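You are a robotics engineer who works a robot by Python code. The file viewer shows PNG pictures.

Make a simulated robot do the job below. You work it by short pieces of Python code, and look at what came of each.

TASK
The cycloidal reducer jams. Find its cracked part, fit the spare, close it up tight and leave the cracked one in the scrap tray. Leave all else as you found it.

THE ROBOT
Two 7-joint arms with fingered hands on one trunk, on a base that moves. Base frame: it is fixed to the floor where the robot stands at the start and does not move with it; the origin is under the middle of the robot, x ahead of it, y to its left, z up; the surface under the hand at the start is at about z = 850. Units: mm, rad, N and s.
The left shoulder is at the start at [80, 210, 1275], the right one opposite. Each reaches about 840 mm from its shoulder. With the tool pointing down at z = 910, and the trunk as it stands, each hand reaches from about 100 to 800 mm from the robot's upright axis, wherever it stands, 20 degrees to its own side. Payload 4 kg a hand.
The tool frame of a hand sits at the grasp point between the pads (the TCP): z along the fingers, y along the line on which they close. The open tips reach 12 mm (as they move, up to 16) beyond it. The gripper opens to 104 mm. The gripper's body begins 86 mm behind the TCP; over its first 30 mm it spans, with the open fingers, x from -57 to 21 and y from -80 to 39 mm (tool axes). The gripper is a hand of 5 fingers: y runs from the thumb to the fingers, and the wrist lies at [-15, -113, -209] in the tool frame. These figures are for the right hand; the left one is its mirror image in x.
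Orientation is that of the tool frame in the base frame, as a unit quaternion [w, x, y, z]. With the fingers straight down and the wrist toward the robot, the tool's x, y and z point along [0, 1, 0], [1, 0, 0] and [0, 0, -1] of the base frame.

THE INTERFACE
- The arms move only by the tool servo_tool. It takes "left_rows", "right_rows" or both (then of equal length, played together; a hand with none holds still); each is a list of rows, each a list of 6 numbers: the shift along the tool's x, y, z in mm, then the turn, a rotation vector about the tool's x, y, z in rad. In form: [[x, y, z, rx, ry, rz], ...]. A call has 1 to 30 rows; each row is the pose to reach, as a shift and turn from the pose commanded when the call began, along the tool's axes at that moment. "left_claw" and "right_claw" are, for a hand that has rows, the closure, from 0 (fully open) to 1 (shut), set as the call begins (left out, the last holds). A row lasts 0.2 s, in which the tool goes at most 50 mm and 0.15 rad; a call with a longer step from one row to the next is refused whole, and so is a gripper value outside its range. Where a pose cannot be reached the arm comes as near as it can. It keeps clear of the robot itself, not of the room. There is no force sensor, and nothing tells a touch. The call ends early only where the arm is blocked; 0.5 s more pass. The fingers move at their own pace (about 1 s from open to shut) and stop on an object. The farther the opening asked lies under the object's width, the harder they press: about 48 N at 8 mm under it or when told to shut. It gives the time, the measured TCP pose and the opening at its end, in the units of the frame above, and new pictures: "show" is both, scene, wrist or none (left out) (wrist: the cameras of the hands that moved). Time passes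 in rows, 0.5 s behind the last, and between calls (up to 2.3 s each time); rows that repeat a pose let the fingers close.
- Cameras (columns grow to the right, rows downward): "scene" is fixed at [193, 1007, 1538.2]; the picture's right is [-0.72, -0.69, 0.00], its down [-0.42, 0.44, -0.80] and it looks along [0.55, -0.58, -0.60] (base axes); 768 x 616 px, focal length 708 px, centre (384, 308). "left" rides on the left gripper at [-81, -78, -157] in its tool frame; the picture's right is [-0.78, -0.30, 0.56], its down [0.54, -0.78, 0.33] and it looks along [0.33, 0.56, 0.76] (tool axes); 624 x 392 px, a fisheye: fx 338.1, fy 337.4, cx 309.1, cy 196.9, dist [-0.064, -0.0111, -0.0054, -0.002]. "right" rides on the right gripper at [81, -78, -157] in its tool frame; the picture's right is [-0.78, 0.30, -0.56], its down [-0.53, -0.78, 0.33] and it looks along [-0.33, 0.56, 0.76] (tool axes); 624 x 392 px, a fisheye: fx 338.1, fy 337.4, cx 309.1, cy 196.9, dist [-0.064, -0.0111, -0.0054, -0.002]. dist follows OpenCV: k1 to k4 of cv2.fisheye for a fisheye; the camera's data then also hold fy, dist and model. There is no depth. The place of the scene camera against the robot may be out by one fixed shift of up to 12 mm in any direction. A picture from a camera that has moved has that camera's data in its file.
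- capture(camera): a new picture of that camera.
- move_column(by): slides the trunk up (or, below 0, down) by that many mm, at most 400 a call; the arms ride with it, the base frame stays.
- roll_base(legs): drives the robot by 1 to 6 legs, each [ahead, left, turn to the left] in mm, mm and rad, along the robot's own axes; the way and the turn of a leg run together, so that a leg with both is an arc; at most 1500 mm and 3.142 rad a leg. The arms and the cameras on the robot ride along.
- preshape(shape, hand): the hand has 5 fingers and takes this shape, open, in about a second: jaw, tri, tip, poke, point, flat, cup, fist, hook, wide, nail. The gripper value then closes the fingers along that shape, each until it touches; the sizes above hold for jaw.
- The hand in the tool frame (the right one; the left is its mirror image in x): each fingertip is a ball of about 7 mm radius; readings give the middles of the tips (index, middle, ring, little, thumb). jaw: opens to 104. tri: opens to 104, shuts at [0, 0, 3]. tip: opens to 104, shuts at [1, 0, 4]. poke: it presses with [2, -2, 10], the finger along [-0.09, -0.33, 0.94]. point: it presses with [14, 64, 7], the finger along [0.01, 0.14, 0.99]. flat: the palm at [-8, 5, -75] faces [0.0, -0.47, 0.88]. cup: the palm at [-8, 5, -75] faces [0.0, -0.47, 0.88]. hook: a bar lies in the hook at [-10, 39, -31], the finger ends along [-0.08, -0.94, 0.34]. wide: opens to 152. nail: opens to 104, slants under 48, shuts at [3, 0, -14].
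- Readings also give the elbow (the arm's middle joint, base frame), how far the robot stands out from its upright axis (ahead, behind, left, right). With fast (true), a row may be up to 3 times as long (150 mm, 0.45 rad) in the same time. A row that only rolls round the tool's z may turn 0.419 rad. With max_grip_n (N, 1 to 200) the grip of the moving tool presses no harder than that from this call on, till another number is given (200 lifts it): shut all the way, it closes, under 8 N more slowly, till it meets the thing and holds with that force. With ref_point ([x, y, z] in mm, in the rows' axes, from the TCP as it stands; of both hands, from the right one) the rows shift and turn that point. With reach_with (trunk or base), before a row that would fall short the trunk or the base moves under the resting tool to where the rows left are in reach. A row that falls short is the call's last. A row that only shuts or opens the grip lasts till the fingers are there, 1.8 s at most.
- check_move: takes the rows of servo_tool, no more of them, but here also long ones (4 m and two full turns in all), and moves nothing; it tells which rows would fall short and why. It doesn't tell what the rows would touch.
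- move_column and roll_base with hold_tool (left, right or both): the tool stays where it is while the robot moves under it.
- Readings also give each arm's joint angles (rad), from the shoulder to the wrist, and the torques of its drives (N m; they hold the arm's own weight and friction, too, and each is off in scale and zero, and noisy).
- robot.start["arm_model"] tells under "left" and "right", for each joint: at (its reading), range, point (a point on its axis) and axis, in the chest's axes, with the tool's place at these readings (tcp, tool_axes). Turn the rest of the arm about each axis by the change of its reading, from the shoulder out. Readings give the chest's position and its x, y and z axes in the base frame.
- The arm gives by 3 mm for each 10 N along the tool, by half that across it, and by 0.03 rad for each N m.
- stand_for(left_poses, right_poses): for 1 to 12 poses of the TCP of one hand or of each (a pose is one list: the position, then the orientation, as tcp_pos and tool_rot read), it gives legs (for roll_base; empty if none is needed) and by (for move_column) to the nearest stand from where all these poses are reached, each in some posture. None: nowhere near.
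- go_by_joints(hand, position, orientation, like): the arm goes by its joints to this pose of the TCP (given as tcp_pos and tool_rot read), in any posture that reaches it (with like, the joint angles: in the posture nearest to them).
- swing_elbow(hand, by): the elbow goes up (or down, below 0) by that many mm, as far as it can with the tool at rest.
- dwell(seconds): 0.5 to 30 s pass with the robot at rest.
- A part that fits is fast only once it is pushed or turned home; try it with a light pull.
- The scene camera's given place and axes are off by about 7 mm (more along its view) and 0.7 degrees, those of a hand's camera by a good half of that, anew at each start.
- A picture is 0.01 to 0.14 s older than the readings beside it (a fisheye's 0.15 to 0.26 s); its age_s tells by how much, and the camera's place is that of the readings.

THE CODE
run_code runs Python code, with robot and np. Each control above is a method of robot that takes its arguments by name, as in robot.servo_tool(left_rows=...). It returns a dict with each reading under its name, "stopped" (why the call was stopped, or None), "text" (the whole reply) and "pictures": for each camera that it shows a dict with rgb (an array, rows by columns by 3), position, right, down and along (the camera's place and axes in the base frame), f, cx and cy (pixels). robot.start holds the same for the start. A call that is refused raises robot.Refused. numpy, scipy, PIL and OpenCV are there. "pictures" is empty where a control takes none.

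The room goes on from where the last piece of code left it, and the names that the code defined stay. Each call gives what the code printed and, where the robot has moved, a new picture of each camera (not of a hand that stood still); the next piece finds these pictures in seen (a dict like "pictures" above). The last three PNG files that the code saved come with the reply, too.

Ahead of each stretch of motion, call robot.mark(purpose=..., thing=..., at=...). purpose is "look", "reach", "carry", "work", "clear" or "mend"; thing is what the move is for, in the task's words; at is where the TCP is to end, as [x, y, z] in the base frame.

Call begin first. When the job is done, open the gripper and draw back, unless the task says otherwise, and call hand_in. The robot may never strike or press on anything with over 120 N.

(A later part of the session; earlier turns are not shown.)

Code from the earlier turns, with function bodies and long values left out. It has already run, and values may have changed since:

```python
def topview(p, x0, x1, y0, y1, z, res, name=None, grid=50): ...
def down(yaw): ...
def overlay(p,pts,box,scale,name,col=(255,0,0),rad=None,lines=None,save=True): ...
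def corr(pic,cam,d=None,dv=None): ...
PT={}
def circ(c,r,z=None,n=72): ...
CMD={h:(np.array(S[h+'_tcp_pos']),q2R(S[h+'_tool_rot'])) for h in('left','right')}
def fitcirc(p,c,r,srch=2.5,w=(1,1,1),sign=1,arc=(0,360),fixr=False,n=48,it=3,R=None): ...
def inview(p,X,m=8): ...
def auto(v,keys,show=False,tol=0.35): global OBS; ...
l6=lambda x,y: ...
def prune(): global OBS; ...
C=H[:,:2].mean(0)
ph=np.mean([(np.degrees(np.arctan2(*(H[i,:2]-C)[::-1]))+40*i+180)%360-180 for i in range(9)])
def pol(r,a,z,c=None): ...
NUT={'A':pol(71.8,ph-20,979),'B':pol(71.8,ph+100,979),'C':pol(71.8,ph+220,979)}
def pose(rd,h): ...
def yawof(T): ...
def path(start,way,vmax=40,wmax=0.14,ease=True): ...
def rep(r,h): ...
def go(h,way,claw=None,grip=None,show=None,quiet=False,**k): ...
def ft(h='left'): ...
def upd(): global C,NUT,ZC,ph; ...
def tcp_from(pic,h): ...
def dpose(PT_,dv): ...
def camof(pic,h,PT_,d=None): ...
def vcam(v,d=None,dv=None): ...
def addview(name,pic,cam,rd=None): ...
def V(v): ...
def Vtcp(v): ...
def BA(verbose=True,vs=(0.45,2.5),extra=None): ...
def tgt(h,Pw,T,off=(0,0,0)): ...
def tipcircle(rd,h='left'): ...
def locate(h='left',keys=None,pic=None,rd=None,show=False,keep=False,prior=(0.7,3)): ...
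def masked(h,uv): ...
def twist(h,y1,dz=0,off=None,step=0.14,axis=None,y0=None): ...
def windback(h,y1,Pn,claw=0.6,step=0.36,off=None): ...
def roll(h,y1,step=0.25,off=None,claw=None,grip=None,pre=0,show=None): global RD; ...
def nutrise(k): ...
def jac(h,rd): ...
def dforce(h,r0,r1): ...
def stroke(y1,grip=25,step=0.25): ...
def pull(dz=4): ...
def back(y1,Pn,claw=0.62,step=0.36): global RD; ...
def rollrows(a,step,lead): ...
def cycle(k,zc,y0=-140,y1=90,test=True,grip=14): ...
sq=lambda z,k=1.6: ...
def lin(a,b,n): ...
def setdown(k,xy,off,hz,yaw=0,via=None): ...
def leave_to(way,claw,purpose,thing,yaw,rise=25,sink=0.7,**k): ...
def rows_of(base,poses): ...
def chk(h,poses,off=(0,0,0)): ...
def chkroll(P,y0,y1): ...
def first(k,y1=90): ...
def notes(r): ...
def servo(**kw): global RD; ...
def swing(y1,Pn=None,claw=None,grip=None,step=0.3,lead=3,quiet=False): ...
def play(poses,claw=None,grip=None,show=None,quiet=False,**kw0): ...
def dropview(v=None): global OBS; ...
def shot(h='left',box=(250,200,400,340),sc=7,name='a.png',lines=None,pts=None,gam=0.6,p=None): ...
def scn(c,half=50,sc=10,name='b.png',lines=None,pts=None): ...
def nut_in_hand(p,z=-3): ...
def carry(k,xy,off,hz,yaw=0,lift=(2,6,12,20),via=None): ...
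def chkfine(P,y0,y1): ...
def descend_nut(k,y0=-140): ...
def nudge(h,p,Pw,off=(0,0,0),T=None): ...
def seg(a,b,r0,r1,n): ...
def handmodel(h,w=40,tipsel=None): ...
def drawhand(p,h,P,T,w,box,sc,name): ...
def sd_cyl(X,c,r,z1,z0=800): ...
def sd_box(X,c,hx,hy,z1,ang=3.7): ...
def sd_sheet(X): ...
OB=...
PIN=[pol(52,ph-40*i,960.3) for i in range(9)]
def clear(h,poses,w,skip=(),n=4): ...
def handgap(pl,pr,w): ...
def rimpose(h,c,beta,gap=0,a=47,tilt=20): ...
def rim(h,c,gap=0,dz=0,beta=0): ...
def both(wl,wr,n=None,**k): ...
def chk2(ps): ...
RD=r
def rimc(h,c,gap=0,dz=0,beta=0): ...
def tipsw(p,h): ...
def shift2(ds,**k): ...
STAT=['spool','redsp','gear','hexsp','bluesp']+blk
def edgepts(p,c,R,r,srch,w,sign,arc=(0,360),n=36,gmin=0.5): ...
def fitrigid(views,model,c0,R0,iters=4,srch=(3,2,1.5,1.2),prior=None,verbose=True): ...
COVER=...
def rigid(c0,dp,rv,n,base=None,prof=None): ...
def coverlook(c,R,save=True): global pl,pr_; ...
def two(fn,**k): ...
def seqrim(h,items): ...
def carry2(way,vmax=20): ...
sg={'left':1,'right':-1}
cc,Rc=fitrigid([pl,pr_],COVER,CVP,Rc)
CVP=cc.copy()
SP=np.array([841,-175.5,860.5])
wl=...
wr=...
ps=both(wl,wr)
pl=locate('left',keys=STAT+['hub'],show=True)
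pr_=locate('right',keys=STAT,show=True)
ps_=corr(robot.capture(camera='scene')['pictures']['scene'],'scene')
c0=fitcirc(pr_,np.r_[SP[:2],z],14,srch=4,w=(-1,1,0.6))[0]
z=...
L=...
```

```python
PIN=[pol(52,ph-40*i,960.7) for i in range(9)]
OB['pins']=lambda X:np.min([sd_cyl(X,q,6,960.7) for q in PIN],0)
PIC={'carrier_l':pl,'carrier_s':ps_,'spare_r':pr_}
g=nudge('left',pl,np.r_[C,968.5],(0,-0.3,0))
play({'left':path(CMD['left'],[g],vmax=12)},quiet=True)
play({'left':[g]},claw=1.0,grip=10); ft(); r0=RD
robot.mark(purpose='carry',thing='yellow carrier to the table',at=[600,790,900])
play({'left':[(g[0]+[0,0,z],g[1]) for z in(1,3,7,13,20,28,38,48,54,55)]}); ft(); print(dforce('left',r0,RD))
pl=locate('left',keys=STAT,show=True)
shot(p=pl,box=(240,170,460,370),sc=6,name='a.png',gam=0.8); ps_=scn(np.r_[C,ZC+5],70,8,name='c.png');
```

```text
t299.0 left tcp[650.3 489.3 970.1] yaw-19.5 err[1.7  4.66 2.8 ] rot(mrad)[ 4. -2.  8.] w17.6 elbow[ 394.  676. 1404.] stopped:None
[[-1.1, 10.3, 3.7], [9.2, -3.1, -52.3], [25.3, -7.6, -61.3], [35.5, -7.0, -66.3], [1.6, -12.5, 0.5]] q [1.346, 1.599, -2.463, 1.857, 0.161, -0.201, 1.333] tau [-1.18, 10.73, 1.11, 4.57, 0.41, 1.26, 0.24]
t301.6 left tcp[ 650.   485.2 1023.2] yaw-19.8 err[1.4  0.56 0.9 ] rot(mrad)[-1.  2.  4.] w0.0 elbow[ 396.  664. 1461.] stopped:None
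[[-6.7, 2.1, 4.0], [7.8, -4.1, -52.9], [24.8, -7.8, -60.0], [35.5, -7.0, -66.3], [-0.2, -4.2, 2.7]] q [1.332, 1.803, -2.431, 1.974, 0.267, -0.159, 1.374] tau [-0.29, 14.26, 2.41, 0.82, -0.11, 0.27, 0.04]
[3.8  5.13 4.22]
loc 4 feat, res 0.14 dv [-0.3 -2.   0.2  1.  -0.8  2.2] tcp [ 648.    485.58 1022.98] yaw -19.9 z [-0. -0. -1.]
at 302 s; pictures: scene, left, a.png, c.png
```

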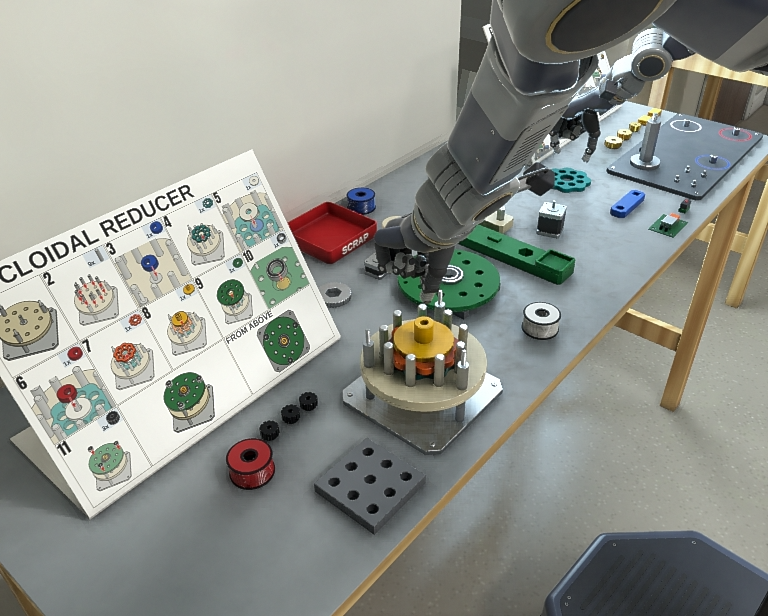

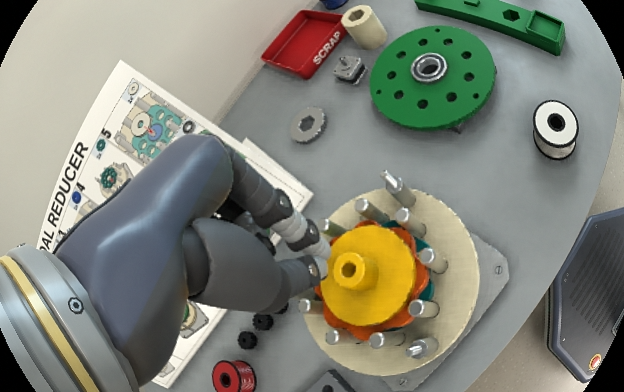

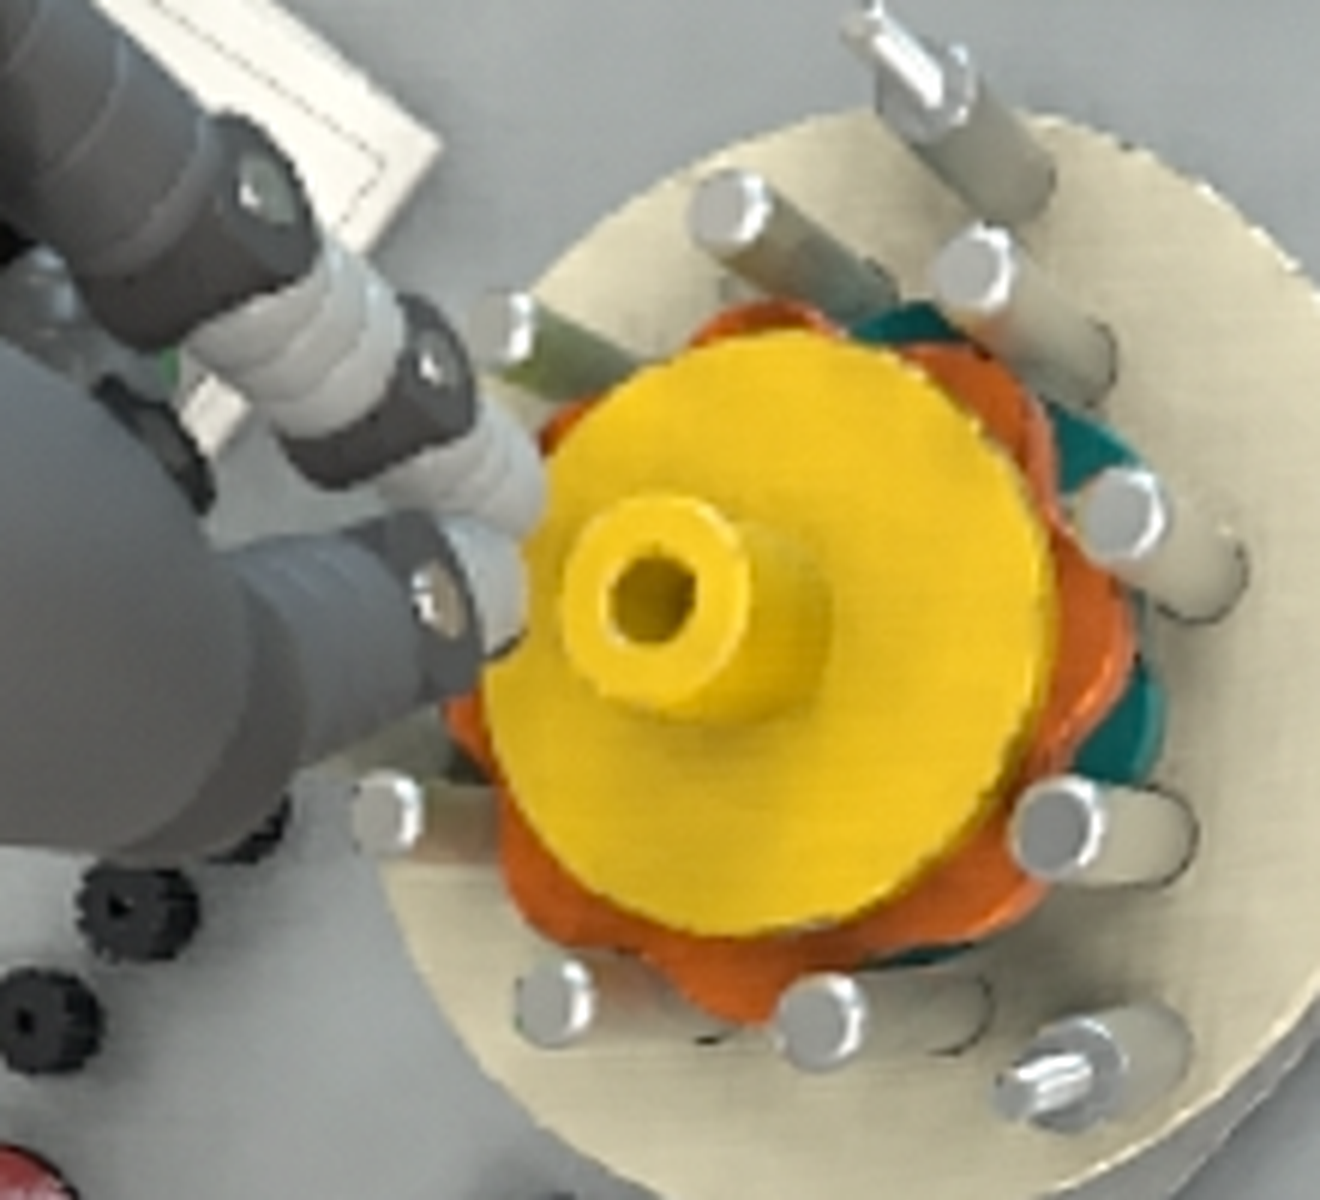

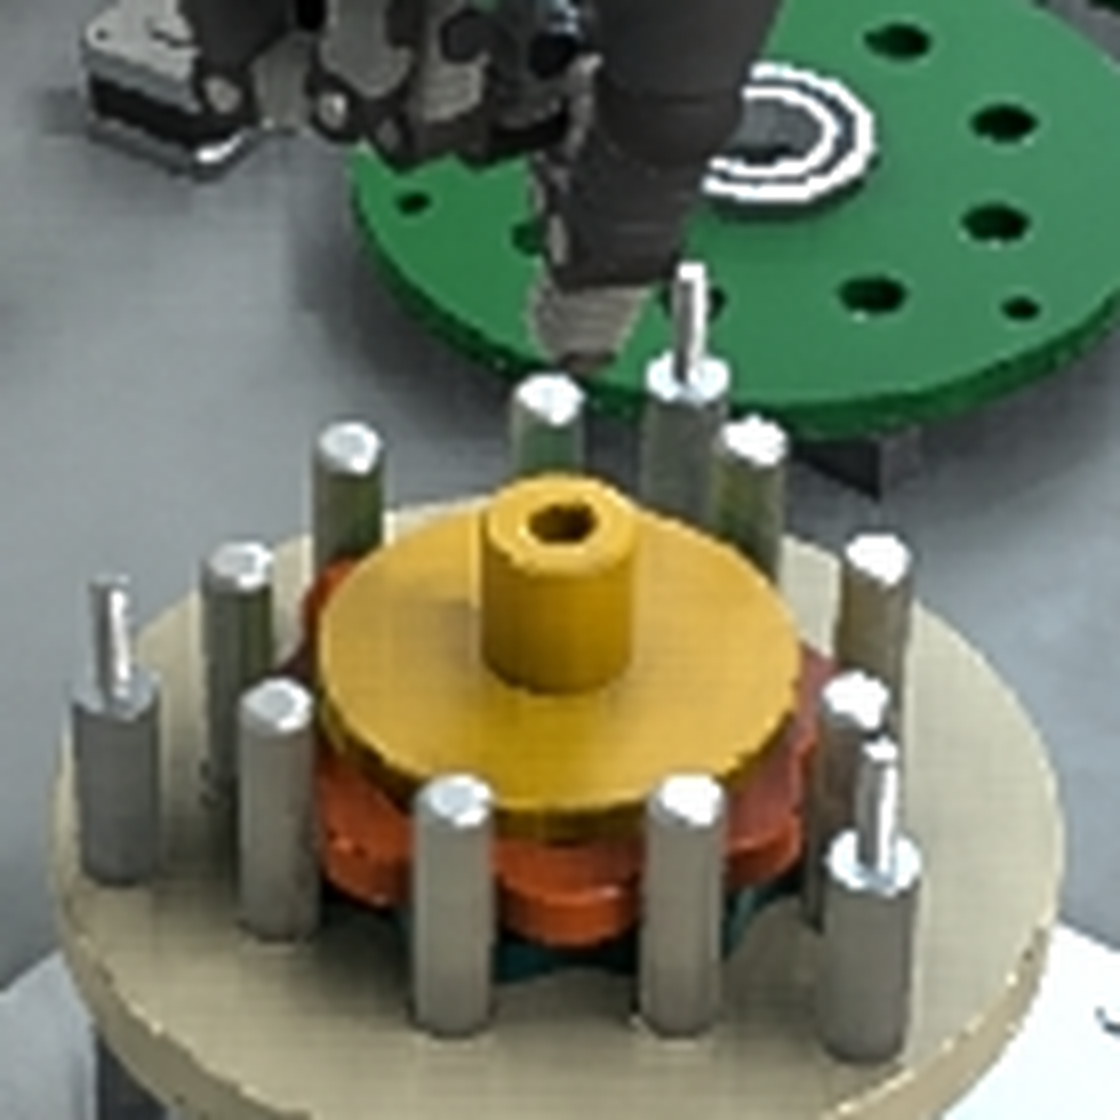

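```python
robot.mark(purpose='mend',thing='grip the yellow carrier anew with three fingers',at=list(np.r_[C,968.5]))
r=robot.preshape(shape='tri',hand='left'); RD=r
print(fitcirc(pl,PT['hub'],5.3,w=(1,1,0)))
g=nudge('left',pl,np.r_[C,968.0],(0.3,-1.8,0)); g=(g[0]+[0.7,0,0],g[1])
play({'left':path(CMD['left'],[(g[0]+[0,0,25],g[1]),g],vmax=12)},claw=0.56); r0=RD
pl=locate('left',keys=STAT,show=True); P,T=pl['tcp']; print('hub in tool',T.T@(fitcirc(pl,PT['hub'],5.3,w=(1,1,0))[0]-P))
play({'left':[g]},claw=1.0,grip=10); ft(); print(tipcircle(RD),dforce('left',r0,RD))
pl=locate('left',keys=STAT,show=True); P,T=pl['tcp']; print('hub in tool',T.T@(fitcirc(pl,PT['hub'],5.3,w=(1,1,0))[0]-P))
shot(p=pl,box=(240,190,400,340),sc=7,name='a.png',gam=0.8,pts=P+np.array(RD['left_fingertips'])[[0,1,4]]@T.T); ps_=scn(np.r_[C,ZC+5],50,10,name='c.png');
```

```text
(array([648.56, 484.84, 975.16]), np.float64(5.412671584797316), np.float64(0.08390404836303841))
t304.5 left tcp[649.5 483.2 967.9] yaw-19.8 err[-1.61  0.62  0.58] rot(mrad)[-1.  2.  4.] w43.9 elbow[ 393.  676. 1400.] stopped:None
loc 3 feat, res 0.05 dv [-0.3 -0.4  0.2  0.9 -0.9  2. ] tcp [648.98 483.09 967.72] yaw -19.9 z [-0. -0. -1.]
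hub in tool [ 1.39 -1.12 -7.44]
t306.4 left tcp[650.1 483.7 968.9] yaw-19.8 err[-1.01  1.12  1.58] rot(mrad)[-3.  0.  4.] w15.8 elbow[ 397.  674. 1400.] stopped:None
[[-7.9, 9.7, 2.7], [9.4, 14.5, 4.4], [25.4, -7.7, -60.5], [34.9, -8.1, -66.5], [-2.7, -14.4, 2.5]] q [1.342, 1.588, -2.459, 1.862, 0.185, -0.208, 1.307] tau [-0.04, 14.39, 2.43, 1.19, -0.17, 0.02, -0.04]
(array([ 4.19, -0.3 ]), np.float64(15.691920693552298)) [ 3.42 -0.76 -6.77]
loc 3 feat, res 0.1 dv [-1.  -1.3 -0.3  2.1 -0.9  2.7] tcp [648.56 483.21 969.24] yaw -19.9 z [-0. -0. -1.]
hub in tool [ 3.    0.54 -5.92]
at 306 s; pictures: scene, left, a.png, c.png
```

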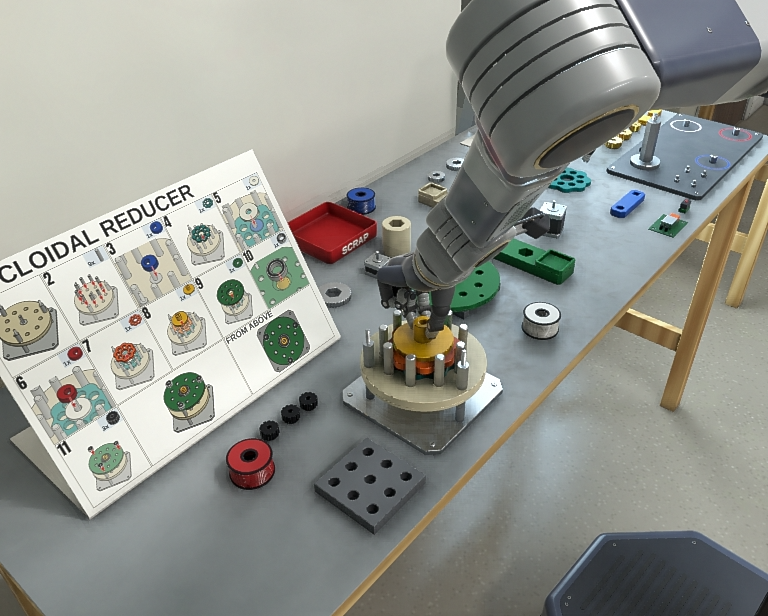

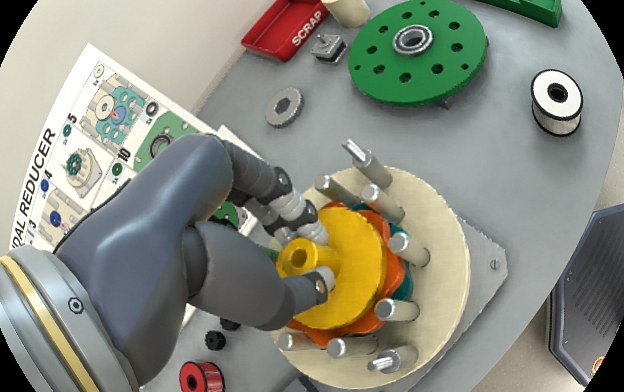

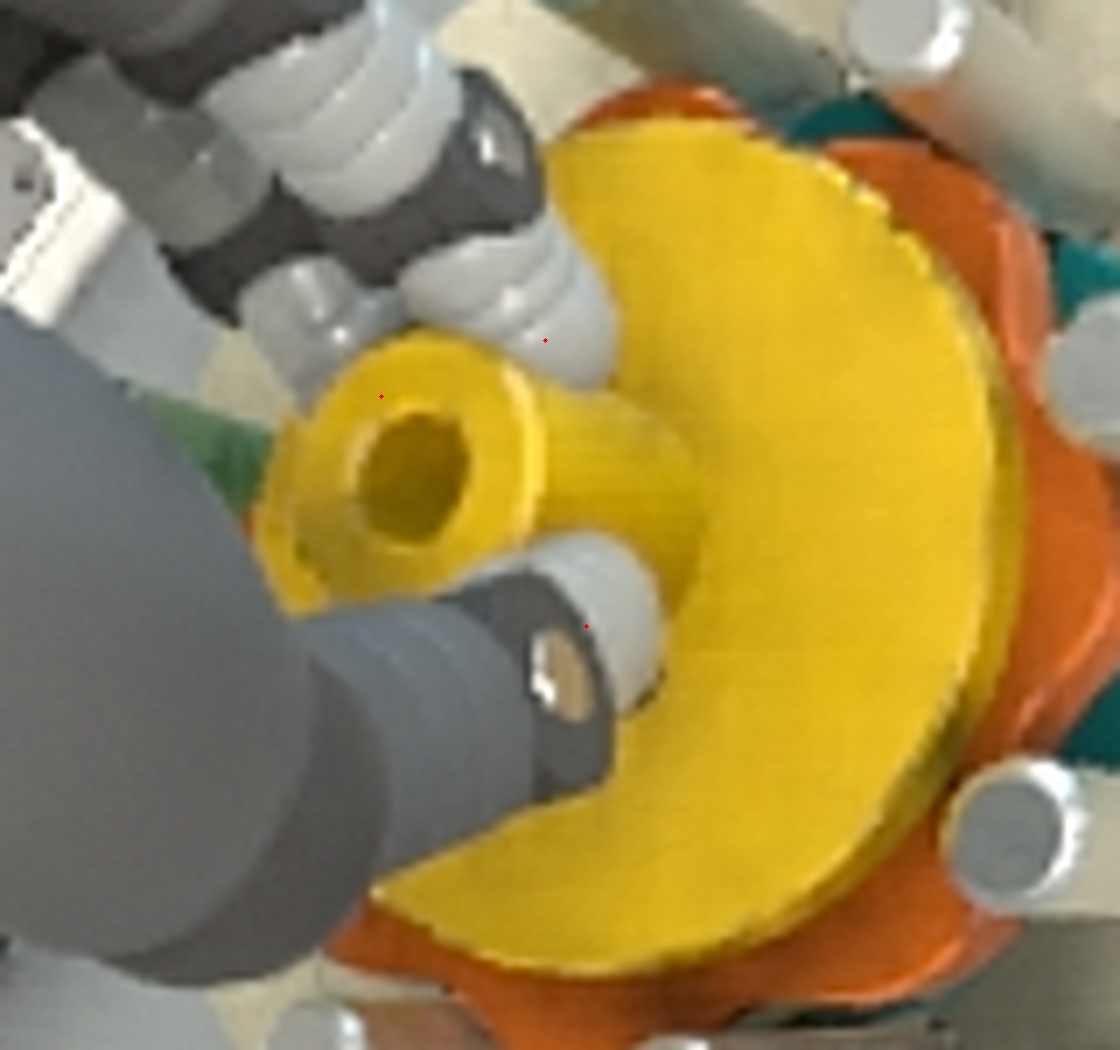

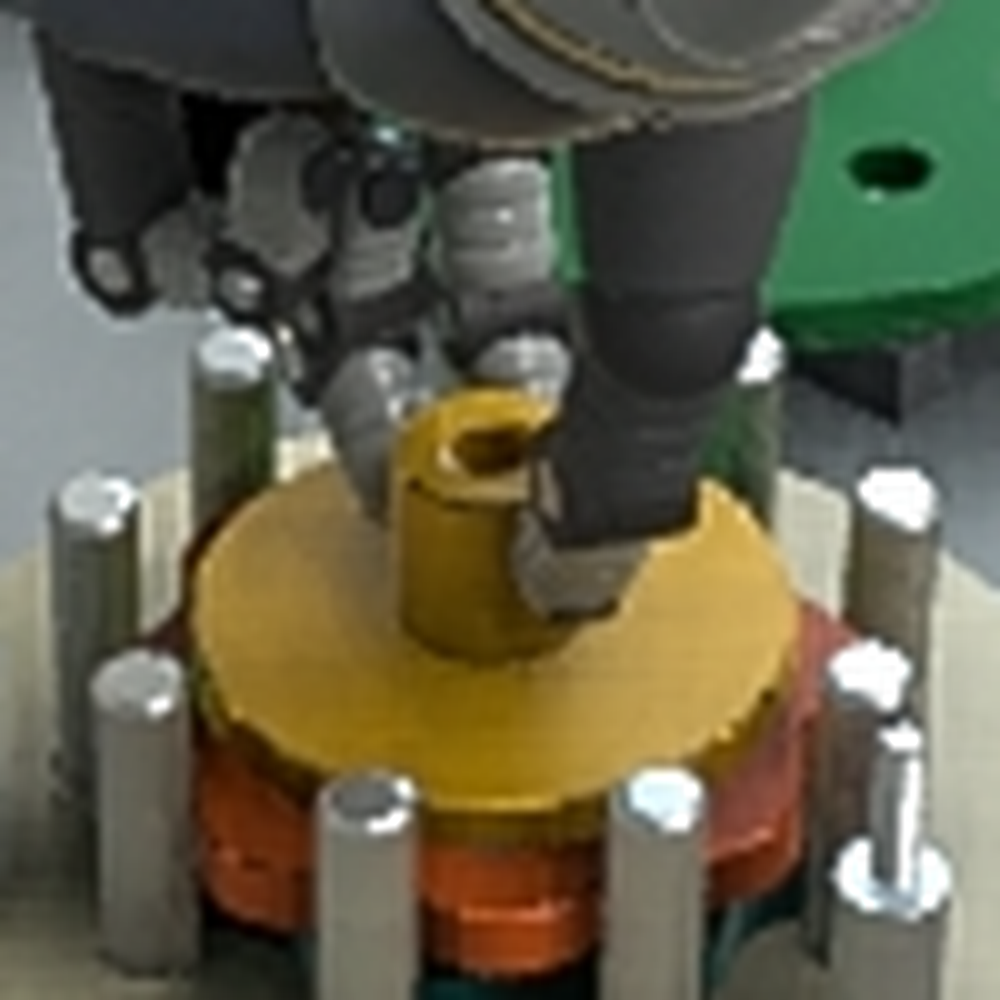

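```python
robot.mark(purpose='carry',thing='yellow carrier to the table',at=[600,790,900])
P,T=CMD['left']; g=(P+T@[0.8,0.5,0],T)
play({'left':[(g[0]+[0,0,z],g[1]) for z in(0.5,2,5,9,12)]},grip=6); ft(); print(tipcircle(RD),dforce('left',r0,RD))
pl=locate('left',keys=STAT,show=True); P,T=pl['tcp']
ps_=scn(np.r_[C,ZC+5],50,10,name='c.png')
CARR=[((0,0,0),5.3,(1,1,0),1),((0,0,-25),38.5,(-1,-1,2),1)]
for z in(983,986): print(fitcirc(pl,np.r_[C,z],5.3,w=(1,1,0)),fitcirc(ps_,np.r_[C,z],5.3,w=(1,1,0)))
shot(p=pl,box=(240,190,400,340),sc=7,name='a.png',gam=0.8,pts=P+np.array(RD['left_fingertips'])[[0,1,4]]@T.T); 
```

```text
t308.0 left tcp[651.  484.4 981.2] yaw-19.8 err[-0.85  1.24  1.88] rot(mrad)[-1.  2.  4.] w11.5 elbow[ 400.  675. 1414.] stopped:None
[[-7.9, 9.6, 4.6], [9.4, 14.5, 4.4], [25.7, -5.1, -64.0], [35.9, -6.4, -69.3], [-1.7, -14.0, 3.0]] q [1.333, 1.632, -2.452, 1.883, 0.211, -0.201, 1.316] tau [-0.11, 15.07, 2.85, 1.82, -0.15, 0.29, 0.03]
(array([4.12, 0.14]), np.float64(15.295435553025445)) [ 2.01 -0.92 -2.98]
loc 3 feat, res 0.08 dv [-0.4 -0.4  0.9  1.8 -1.2  1.7] tcp [650.51 484.18 980.27] yaw -19.9 z [-0. -0. -1.]
(array([648.  , 484.14, 983.  ]), np.float64(5.584263277881115), np.float64(0.2168662429689629)) (array([650.19, 486.26, 983.  ]), np.float64(4.908815693136228), np.float64(0.2199515646513207))
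(array([649.04, 484.83, 986.  ]), np.float64(5.0694011886761), np.float64(0.24172676073874896)) (array([647.42, 486.57, 986.  ]), np.float64(7.054858242827103), np.float64(0.12322488278545349))
at 308 s; pictures: scene, left, c.png, a.png
```

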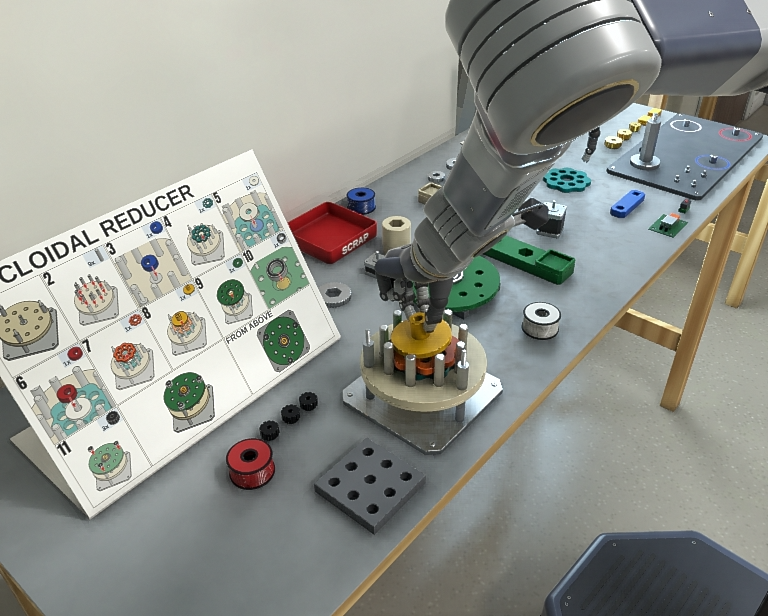

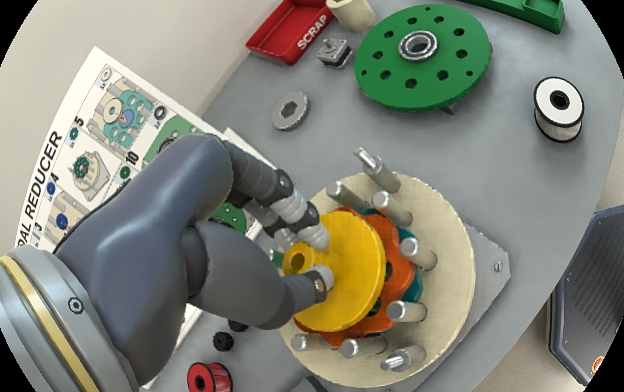

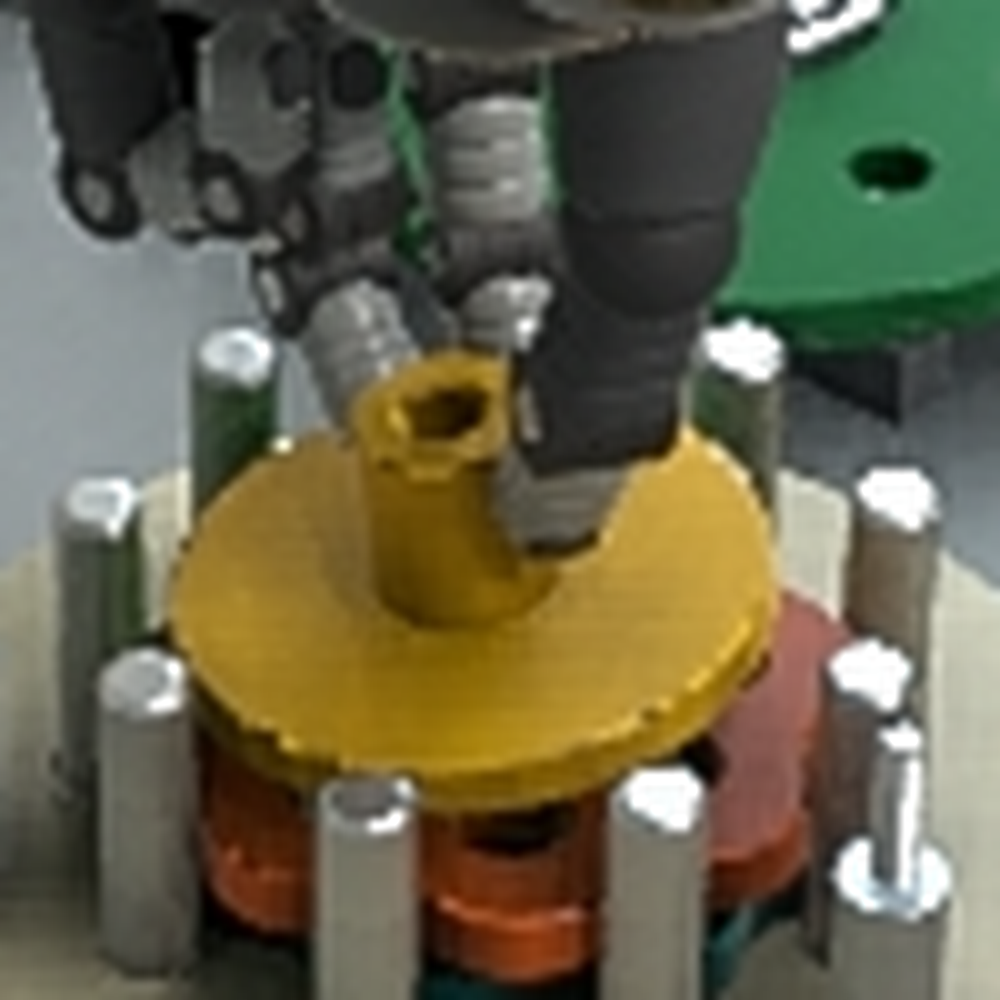

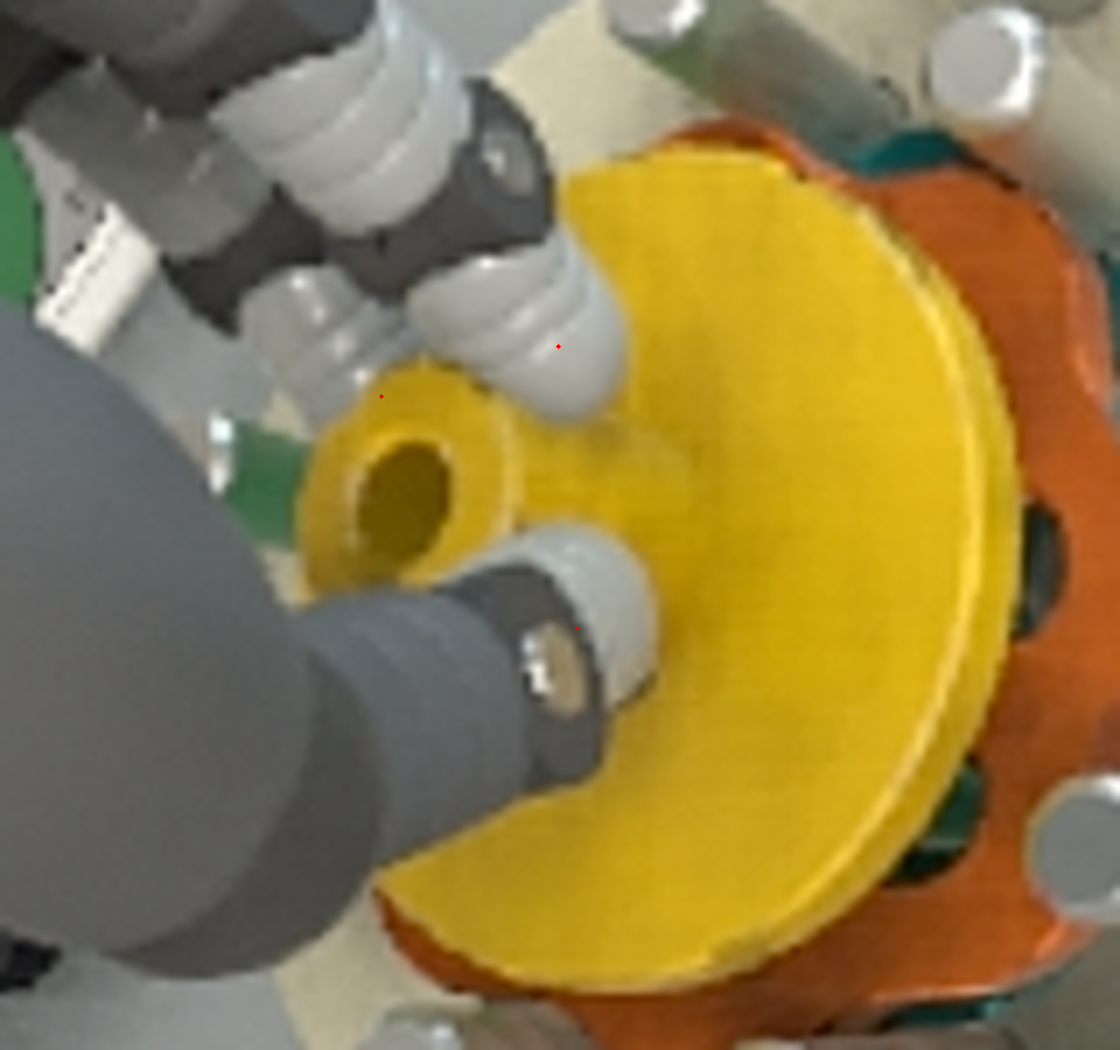

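```python
robot.mark(purpose='mend',thing='centre the grip on the yellow carrier',at=list(np.r_[C,968]))
P,T=CMD['left']
play({'left':[(P-[0,0,z],T) for z in(3,7,9)]},quiet=True)
P,T=CMD['left']; g=(P+T@[0.9,-0.5,0]-[0,0,4.5],T)
play({'left':[(P,T),(0.5*(P+g[0]),T),g,g]},claw=0.6); ft(); r0=RD
pl=locate('left',keys=STAT,show=True); P,T=pl['tcp']
ps_=scn(np.r_[C,ZC+5],50,10,name='c.png',lines=[circ(C,38.5,950),circ(C,11.5,975.2)])
hb=fitcirc(pl,PT['hub'],5.3,w=(1,1,0))[0]; print(hb,'hub in tool',T.T@(hb-P))
shot(p=pl,box=(240,190,400,340),sc=7,name='a.png',gam=0.8,pts=P+np.array(RD['left_fingertips'])[[0,1,4]]@T.T,lines=[circ(C,38.5,950),circ(C,11.5,975.2)]); 
```

```text
t311.0 left tcp[651.8 484.7 967.1] yaw-19.8 err[0.11 0.52 1.28] rot(mrad)[-1.  2.  4.] w43.1 elbow[ 399.  673. 1401.] stopped:None
[[-8.7, 27.6, 3.5], [8.4, 27.7, 2.8], [25.3, -7.7, -55.1], [36.0, -7.7, -61.0], [0.2, -29.4, 3.0]] q [1.337, 1.583, -2.459, 1.847, 0.192, -0.201, 1.3] tau [-0.29, 15.98, 2.59, 1.75, -0.01, 0.36, 0.04]
loc 3 feat, res 0.09 dv [-1.  -0.8  0.4  1.4 -1.8  2.5] tcp [650.74 484.03 966.73] yaw -19.9 z [-0. -0. -1.]
[648.49 485.34 975.16] hub in tool [ 0.43 -2.59 -8.42]
at 311 s; pictures: scene, left, c.png, a.png
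```

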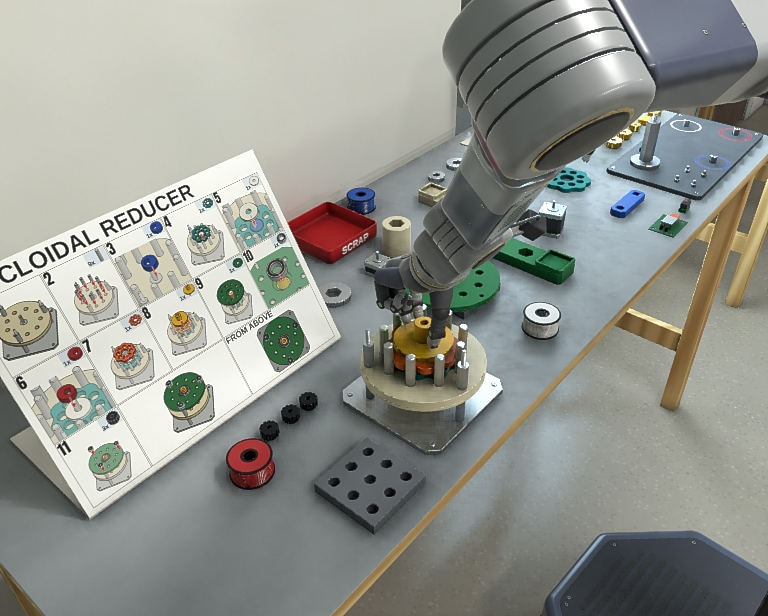

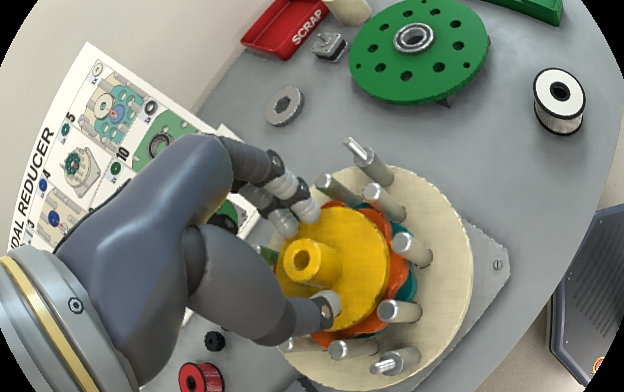

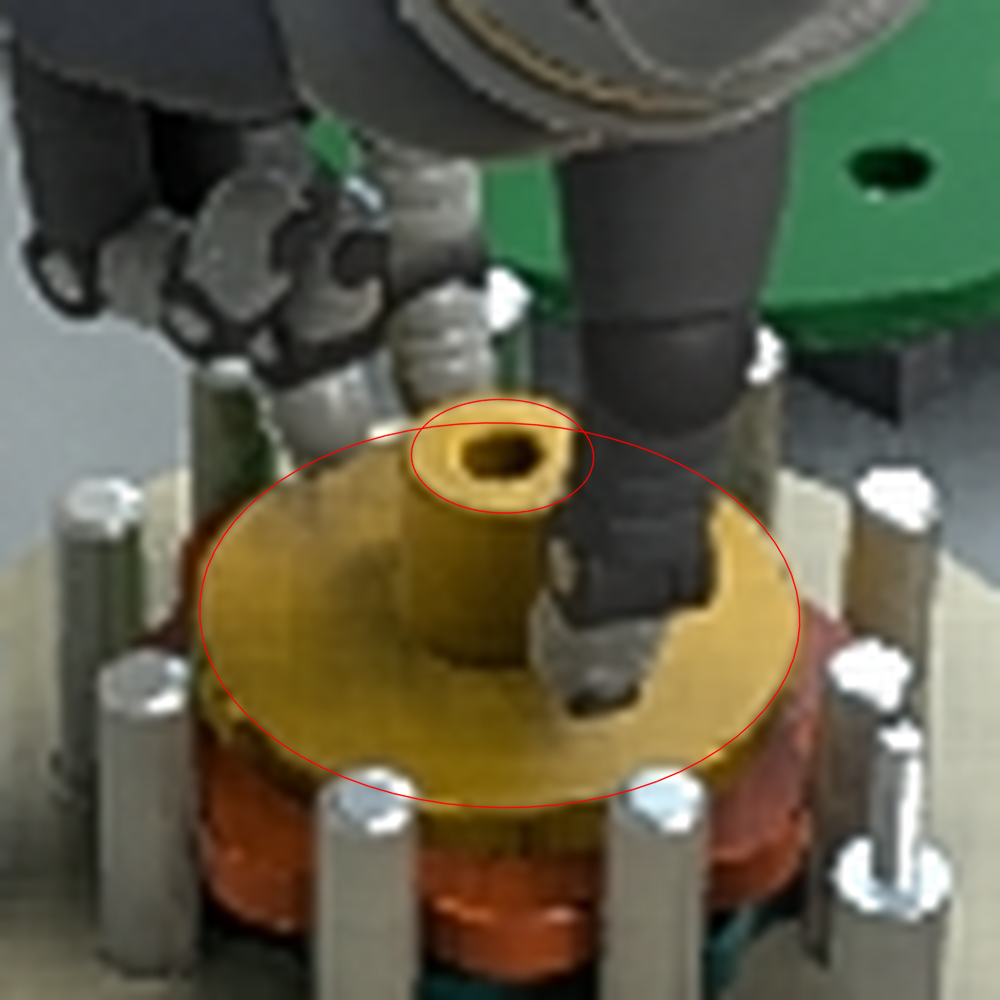

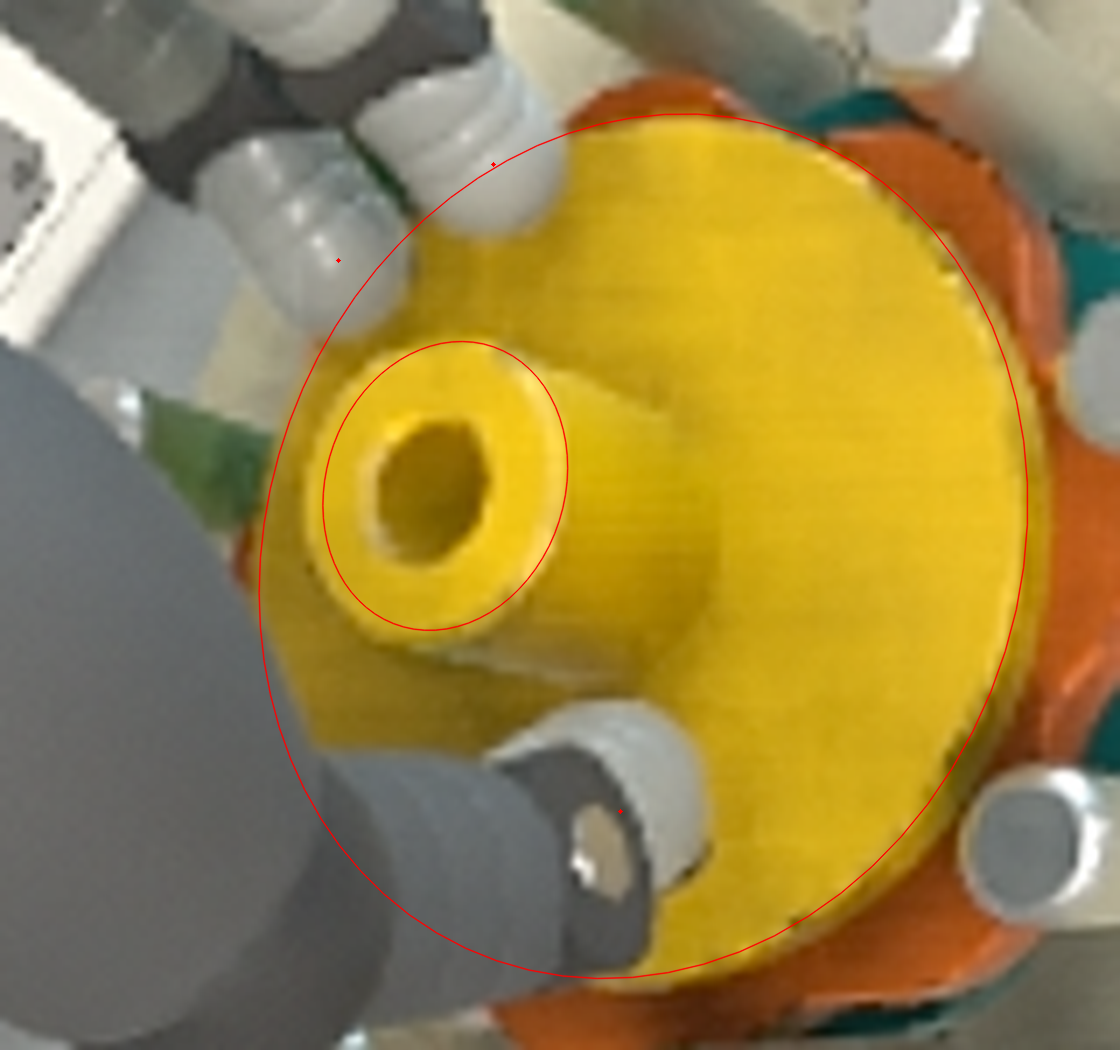

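```python
g=nudge('left',pl,np.r_[hb[:2],972.0],(-0.8,-1.0,0))
play({'left':lin(CMD['left'],g,2)},quiet=True)
play({'left':[g]},claw=1.0,grip=8); ft(); print(tipcircle(RD),dforce('left',r0,RD))
pl=locate('left',keys=STAT,show=True); P,T=pl['tcp']
ps_=scn(np.r_[C,ZC+5],50,10,name='c.png',lines=[circ(C,38.5,950),circ(C,11.5,975.2)])
hb=fitcirc(pl,PT['hub'],5.3,w=(1,1,0))[0]; print(hb,'hub in tool',T.T@(hb-P))
shot(p=pl,box=(240,190,400,340),sc=7,name='a.png',gam=0.8,pts=P+np.array(RD['left_fingertips'])[[0,1,4]]@T.T,lines=[circ(C,38.5,950),circ(C,11.5,975.2)]); 
```

```text
t313.6 left tcp[650.3 487.1 972.1] yaw-19.8 err[-0.34  1.2   1.01] rot(mrad)[0. 0. 4.] w15.3 elbow[ 393.  675. 1405.] stopped:None
[[-8.1, 14.2, 3.5], [9.2, 11.8, 3.1], [25.5, -6.4, -57.9], [35.8, -8.0, -63.7], [1.2, -13.4, 1.8]] q [1.339, 1.607, -2.459, 1.859, 0.202, -0.192, 1.304] tau [-0.89, 14.24, 2.56, 2.47, -0.17, 0.64, -0.07]
(array([-1.09,  1.2 ]), np.float64(14.774213752921272)) [ 1.7  -2.19 -3.51]
loc 3 feat, res 0.06 dv [-0.2 -0.7 -0.2  1.7 -0.   0.5] tcp [649.59 487.18 972.27] yaw -19.8 z [-0.  0. -1.]
[648.72 483.2  975.16] hub in tool [-4.03  0.53 -2.89]
at 314 s; pictures: scene, left, c.png, a.png
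```

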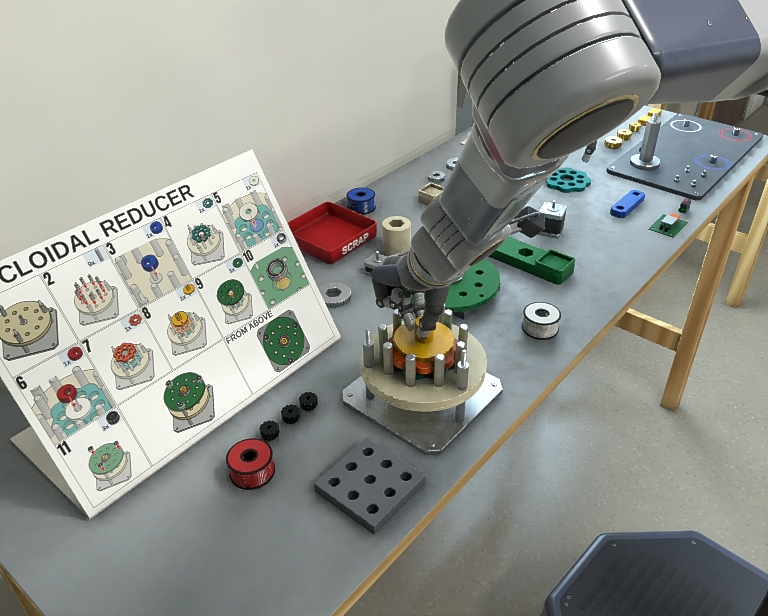

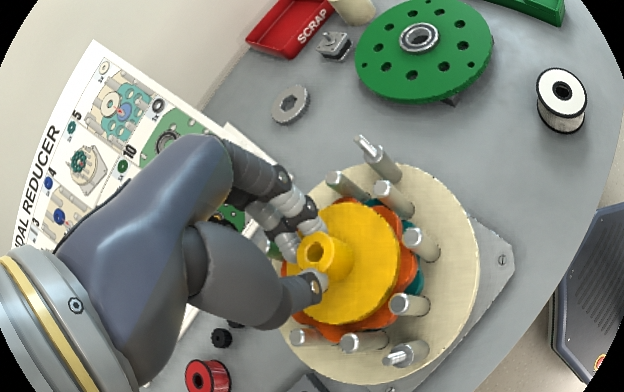

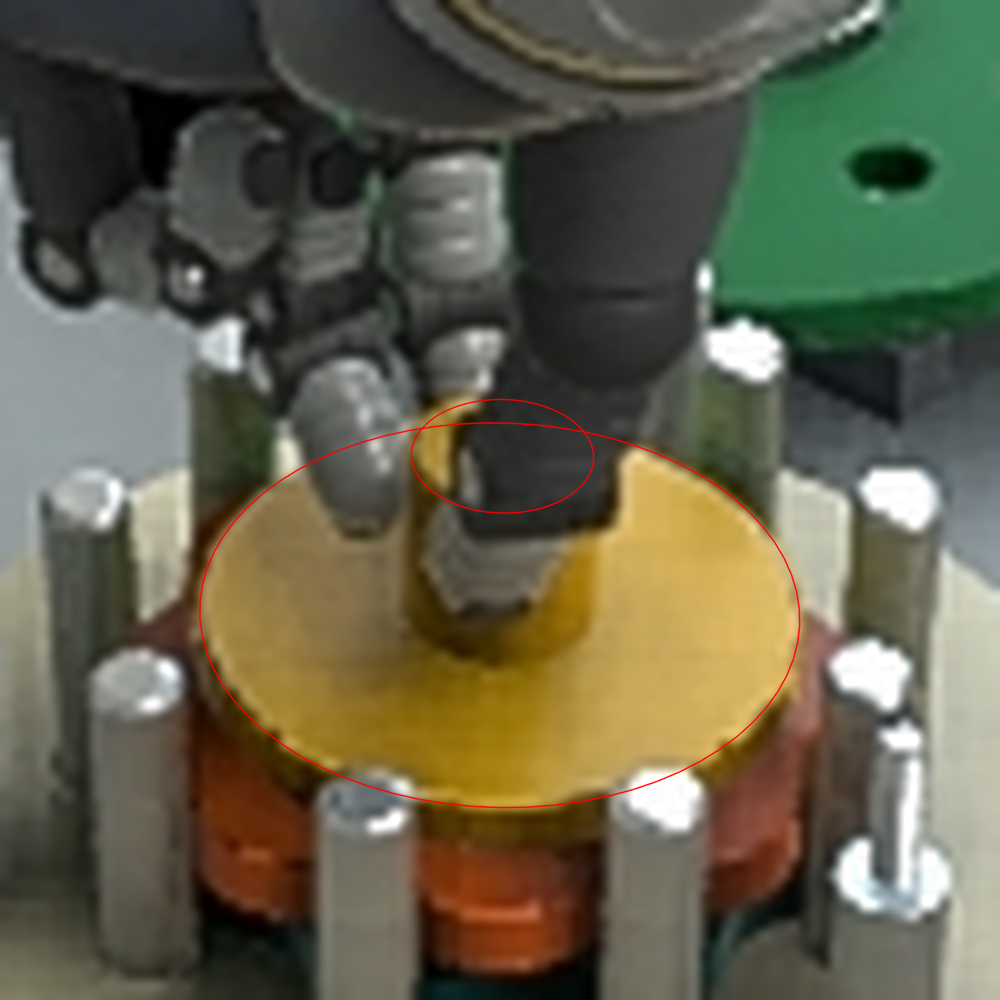

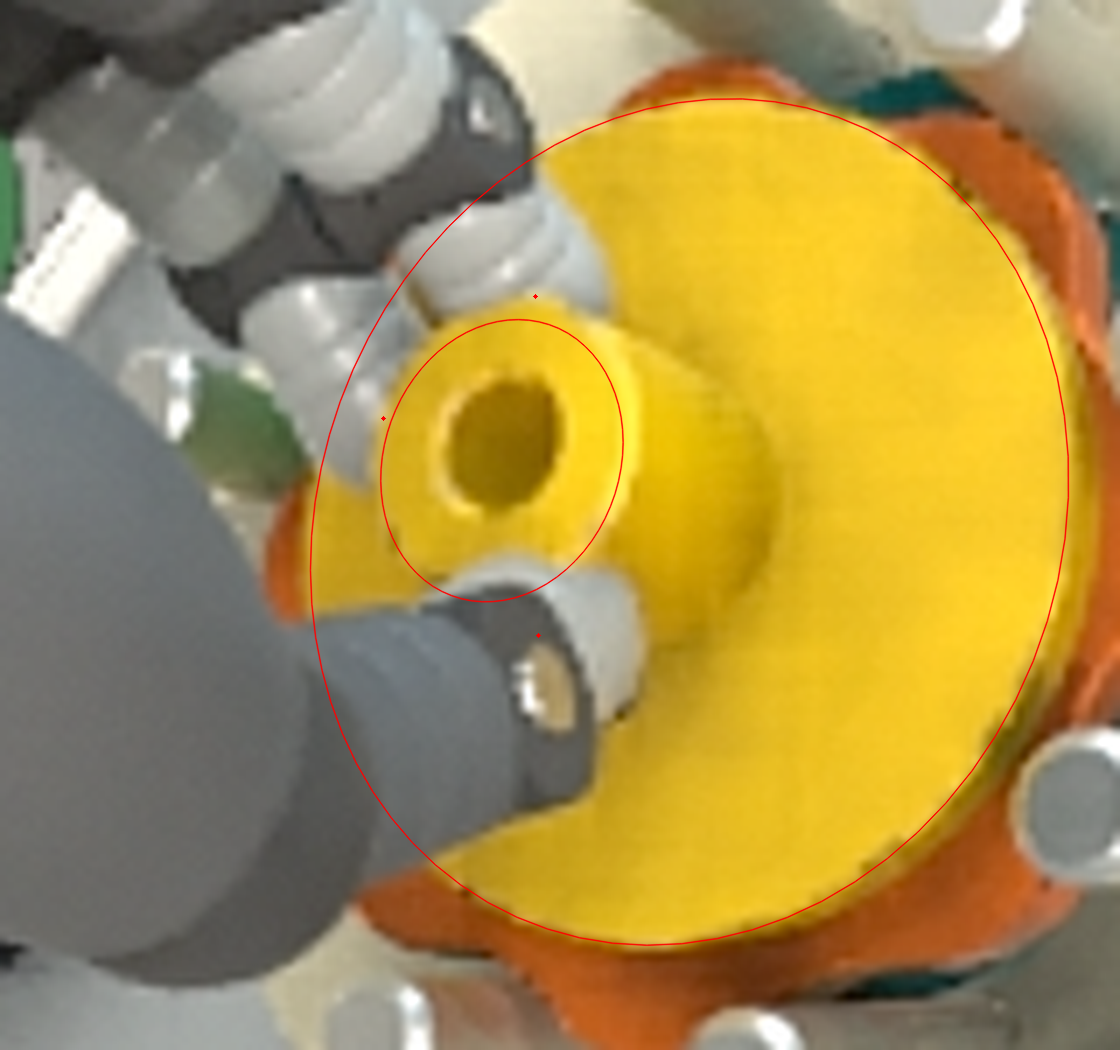

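```python
P,T=CMD['left']; g=(P+T@[-1.2,0.3,0]-[0,0,1.5],T)
play({'left':[(P,T),g]},claw=0.69,quiet=True)
pl=locate('left',keys=STAT,show=True); P,T=pl['tcp']; hb=fitcirc(pl,PT['hub'],5.3,w=(1,1,0))[0]; print(hb,'hub in tool',T.T@(hb-P)); ft()
g=nudge('left',pl,np.r_[hb[:2],970.5],(0.0,-0.7,0)); r0=RD
play({'left':[g]},claw=1.0,grip=3); ft(); print(tipcircle(RD),dforce('left',r0,RD))
pl=locate('left',keys=STAT,show=True); P,T=pl['tcp']
hb=fitcirc(pl,PT['hub'],5.3,w=(1,1,0))[0]; print(hb,'hub in tool',T.T@(hb-P))
shot(p=pl,box=(240,190,400,340),sc=7,name='a.png',gam=0.8,pts=P+np.array(RD['left_fingertips'])[[0,1,4]]@T.T,lines=[circ(C,38.5,950),circ(C,11.5,975.2)]); 
```

```text
loc 3 feat, res 0.05 dv [-0.6  0.2 -0.1  0.5 -1.2  2.6] tcp [648.88 486.03 970.44] yaw -19.9 z [-0. -0. -1.]
[648.41 484.46 975.16] hub in tool [-1.65  0.08 -4.71]
[[-8.2, 22.7, 5.0], [9.8, 23.9, 2.6], [25.3, -7.9, -55.3], [36.7, -9.6, -61.5], [0.6, -24.1, 2.6]] q [1.344, 1.597, -2.459, 1.859, 0.197, -0.195, 1.3] tau [-0.1, 15.48, 2.58, 1.98, -0.07, 0.27, 0.02]
t316.4 left tcp[649.3 482.8 971. ] yaw-19.8 err[-1.4  -0.06  1.35] rot(mrad)[-3.  0.  4.] w16.3 elbow[ 393.  674. 1402.] stopped:None
[[-8.9, 15.2, 4.4], [9.5, 16.6, 4.3], [25.3, -7.9, -55.3], [35.9, -9.5, -61.6], [-0.4, -19.1, 3.4]] q [1.342, 1.593, -2.457, 1.862, 0.197, -0.204, 1.3] tau [-0.19, 15.18, 2.84, 1.75, -0.11, 0.2, 0.04]
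(array([ 1.54, -0.42]), np.float64(18.78490589907519)) [ 1.33 -0.2  -1.18]
loc 3 feat, res 0.11 dv [ 0.4 -0.7  0.9  2.4  1.3  1.5] tcp [648.76 483.41 970.08] yaw -19.9 z [-0. -0. -1.]
[648.98 484.31 975.16] hub in tool [ 0.91 -0.1  -5.07]
at 316 s; pictures: scene, left, a.png
```

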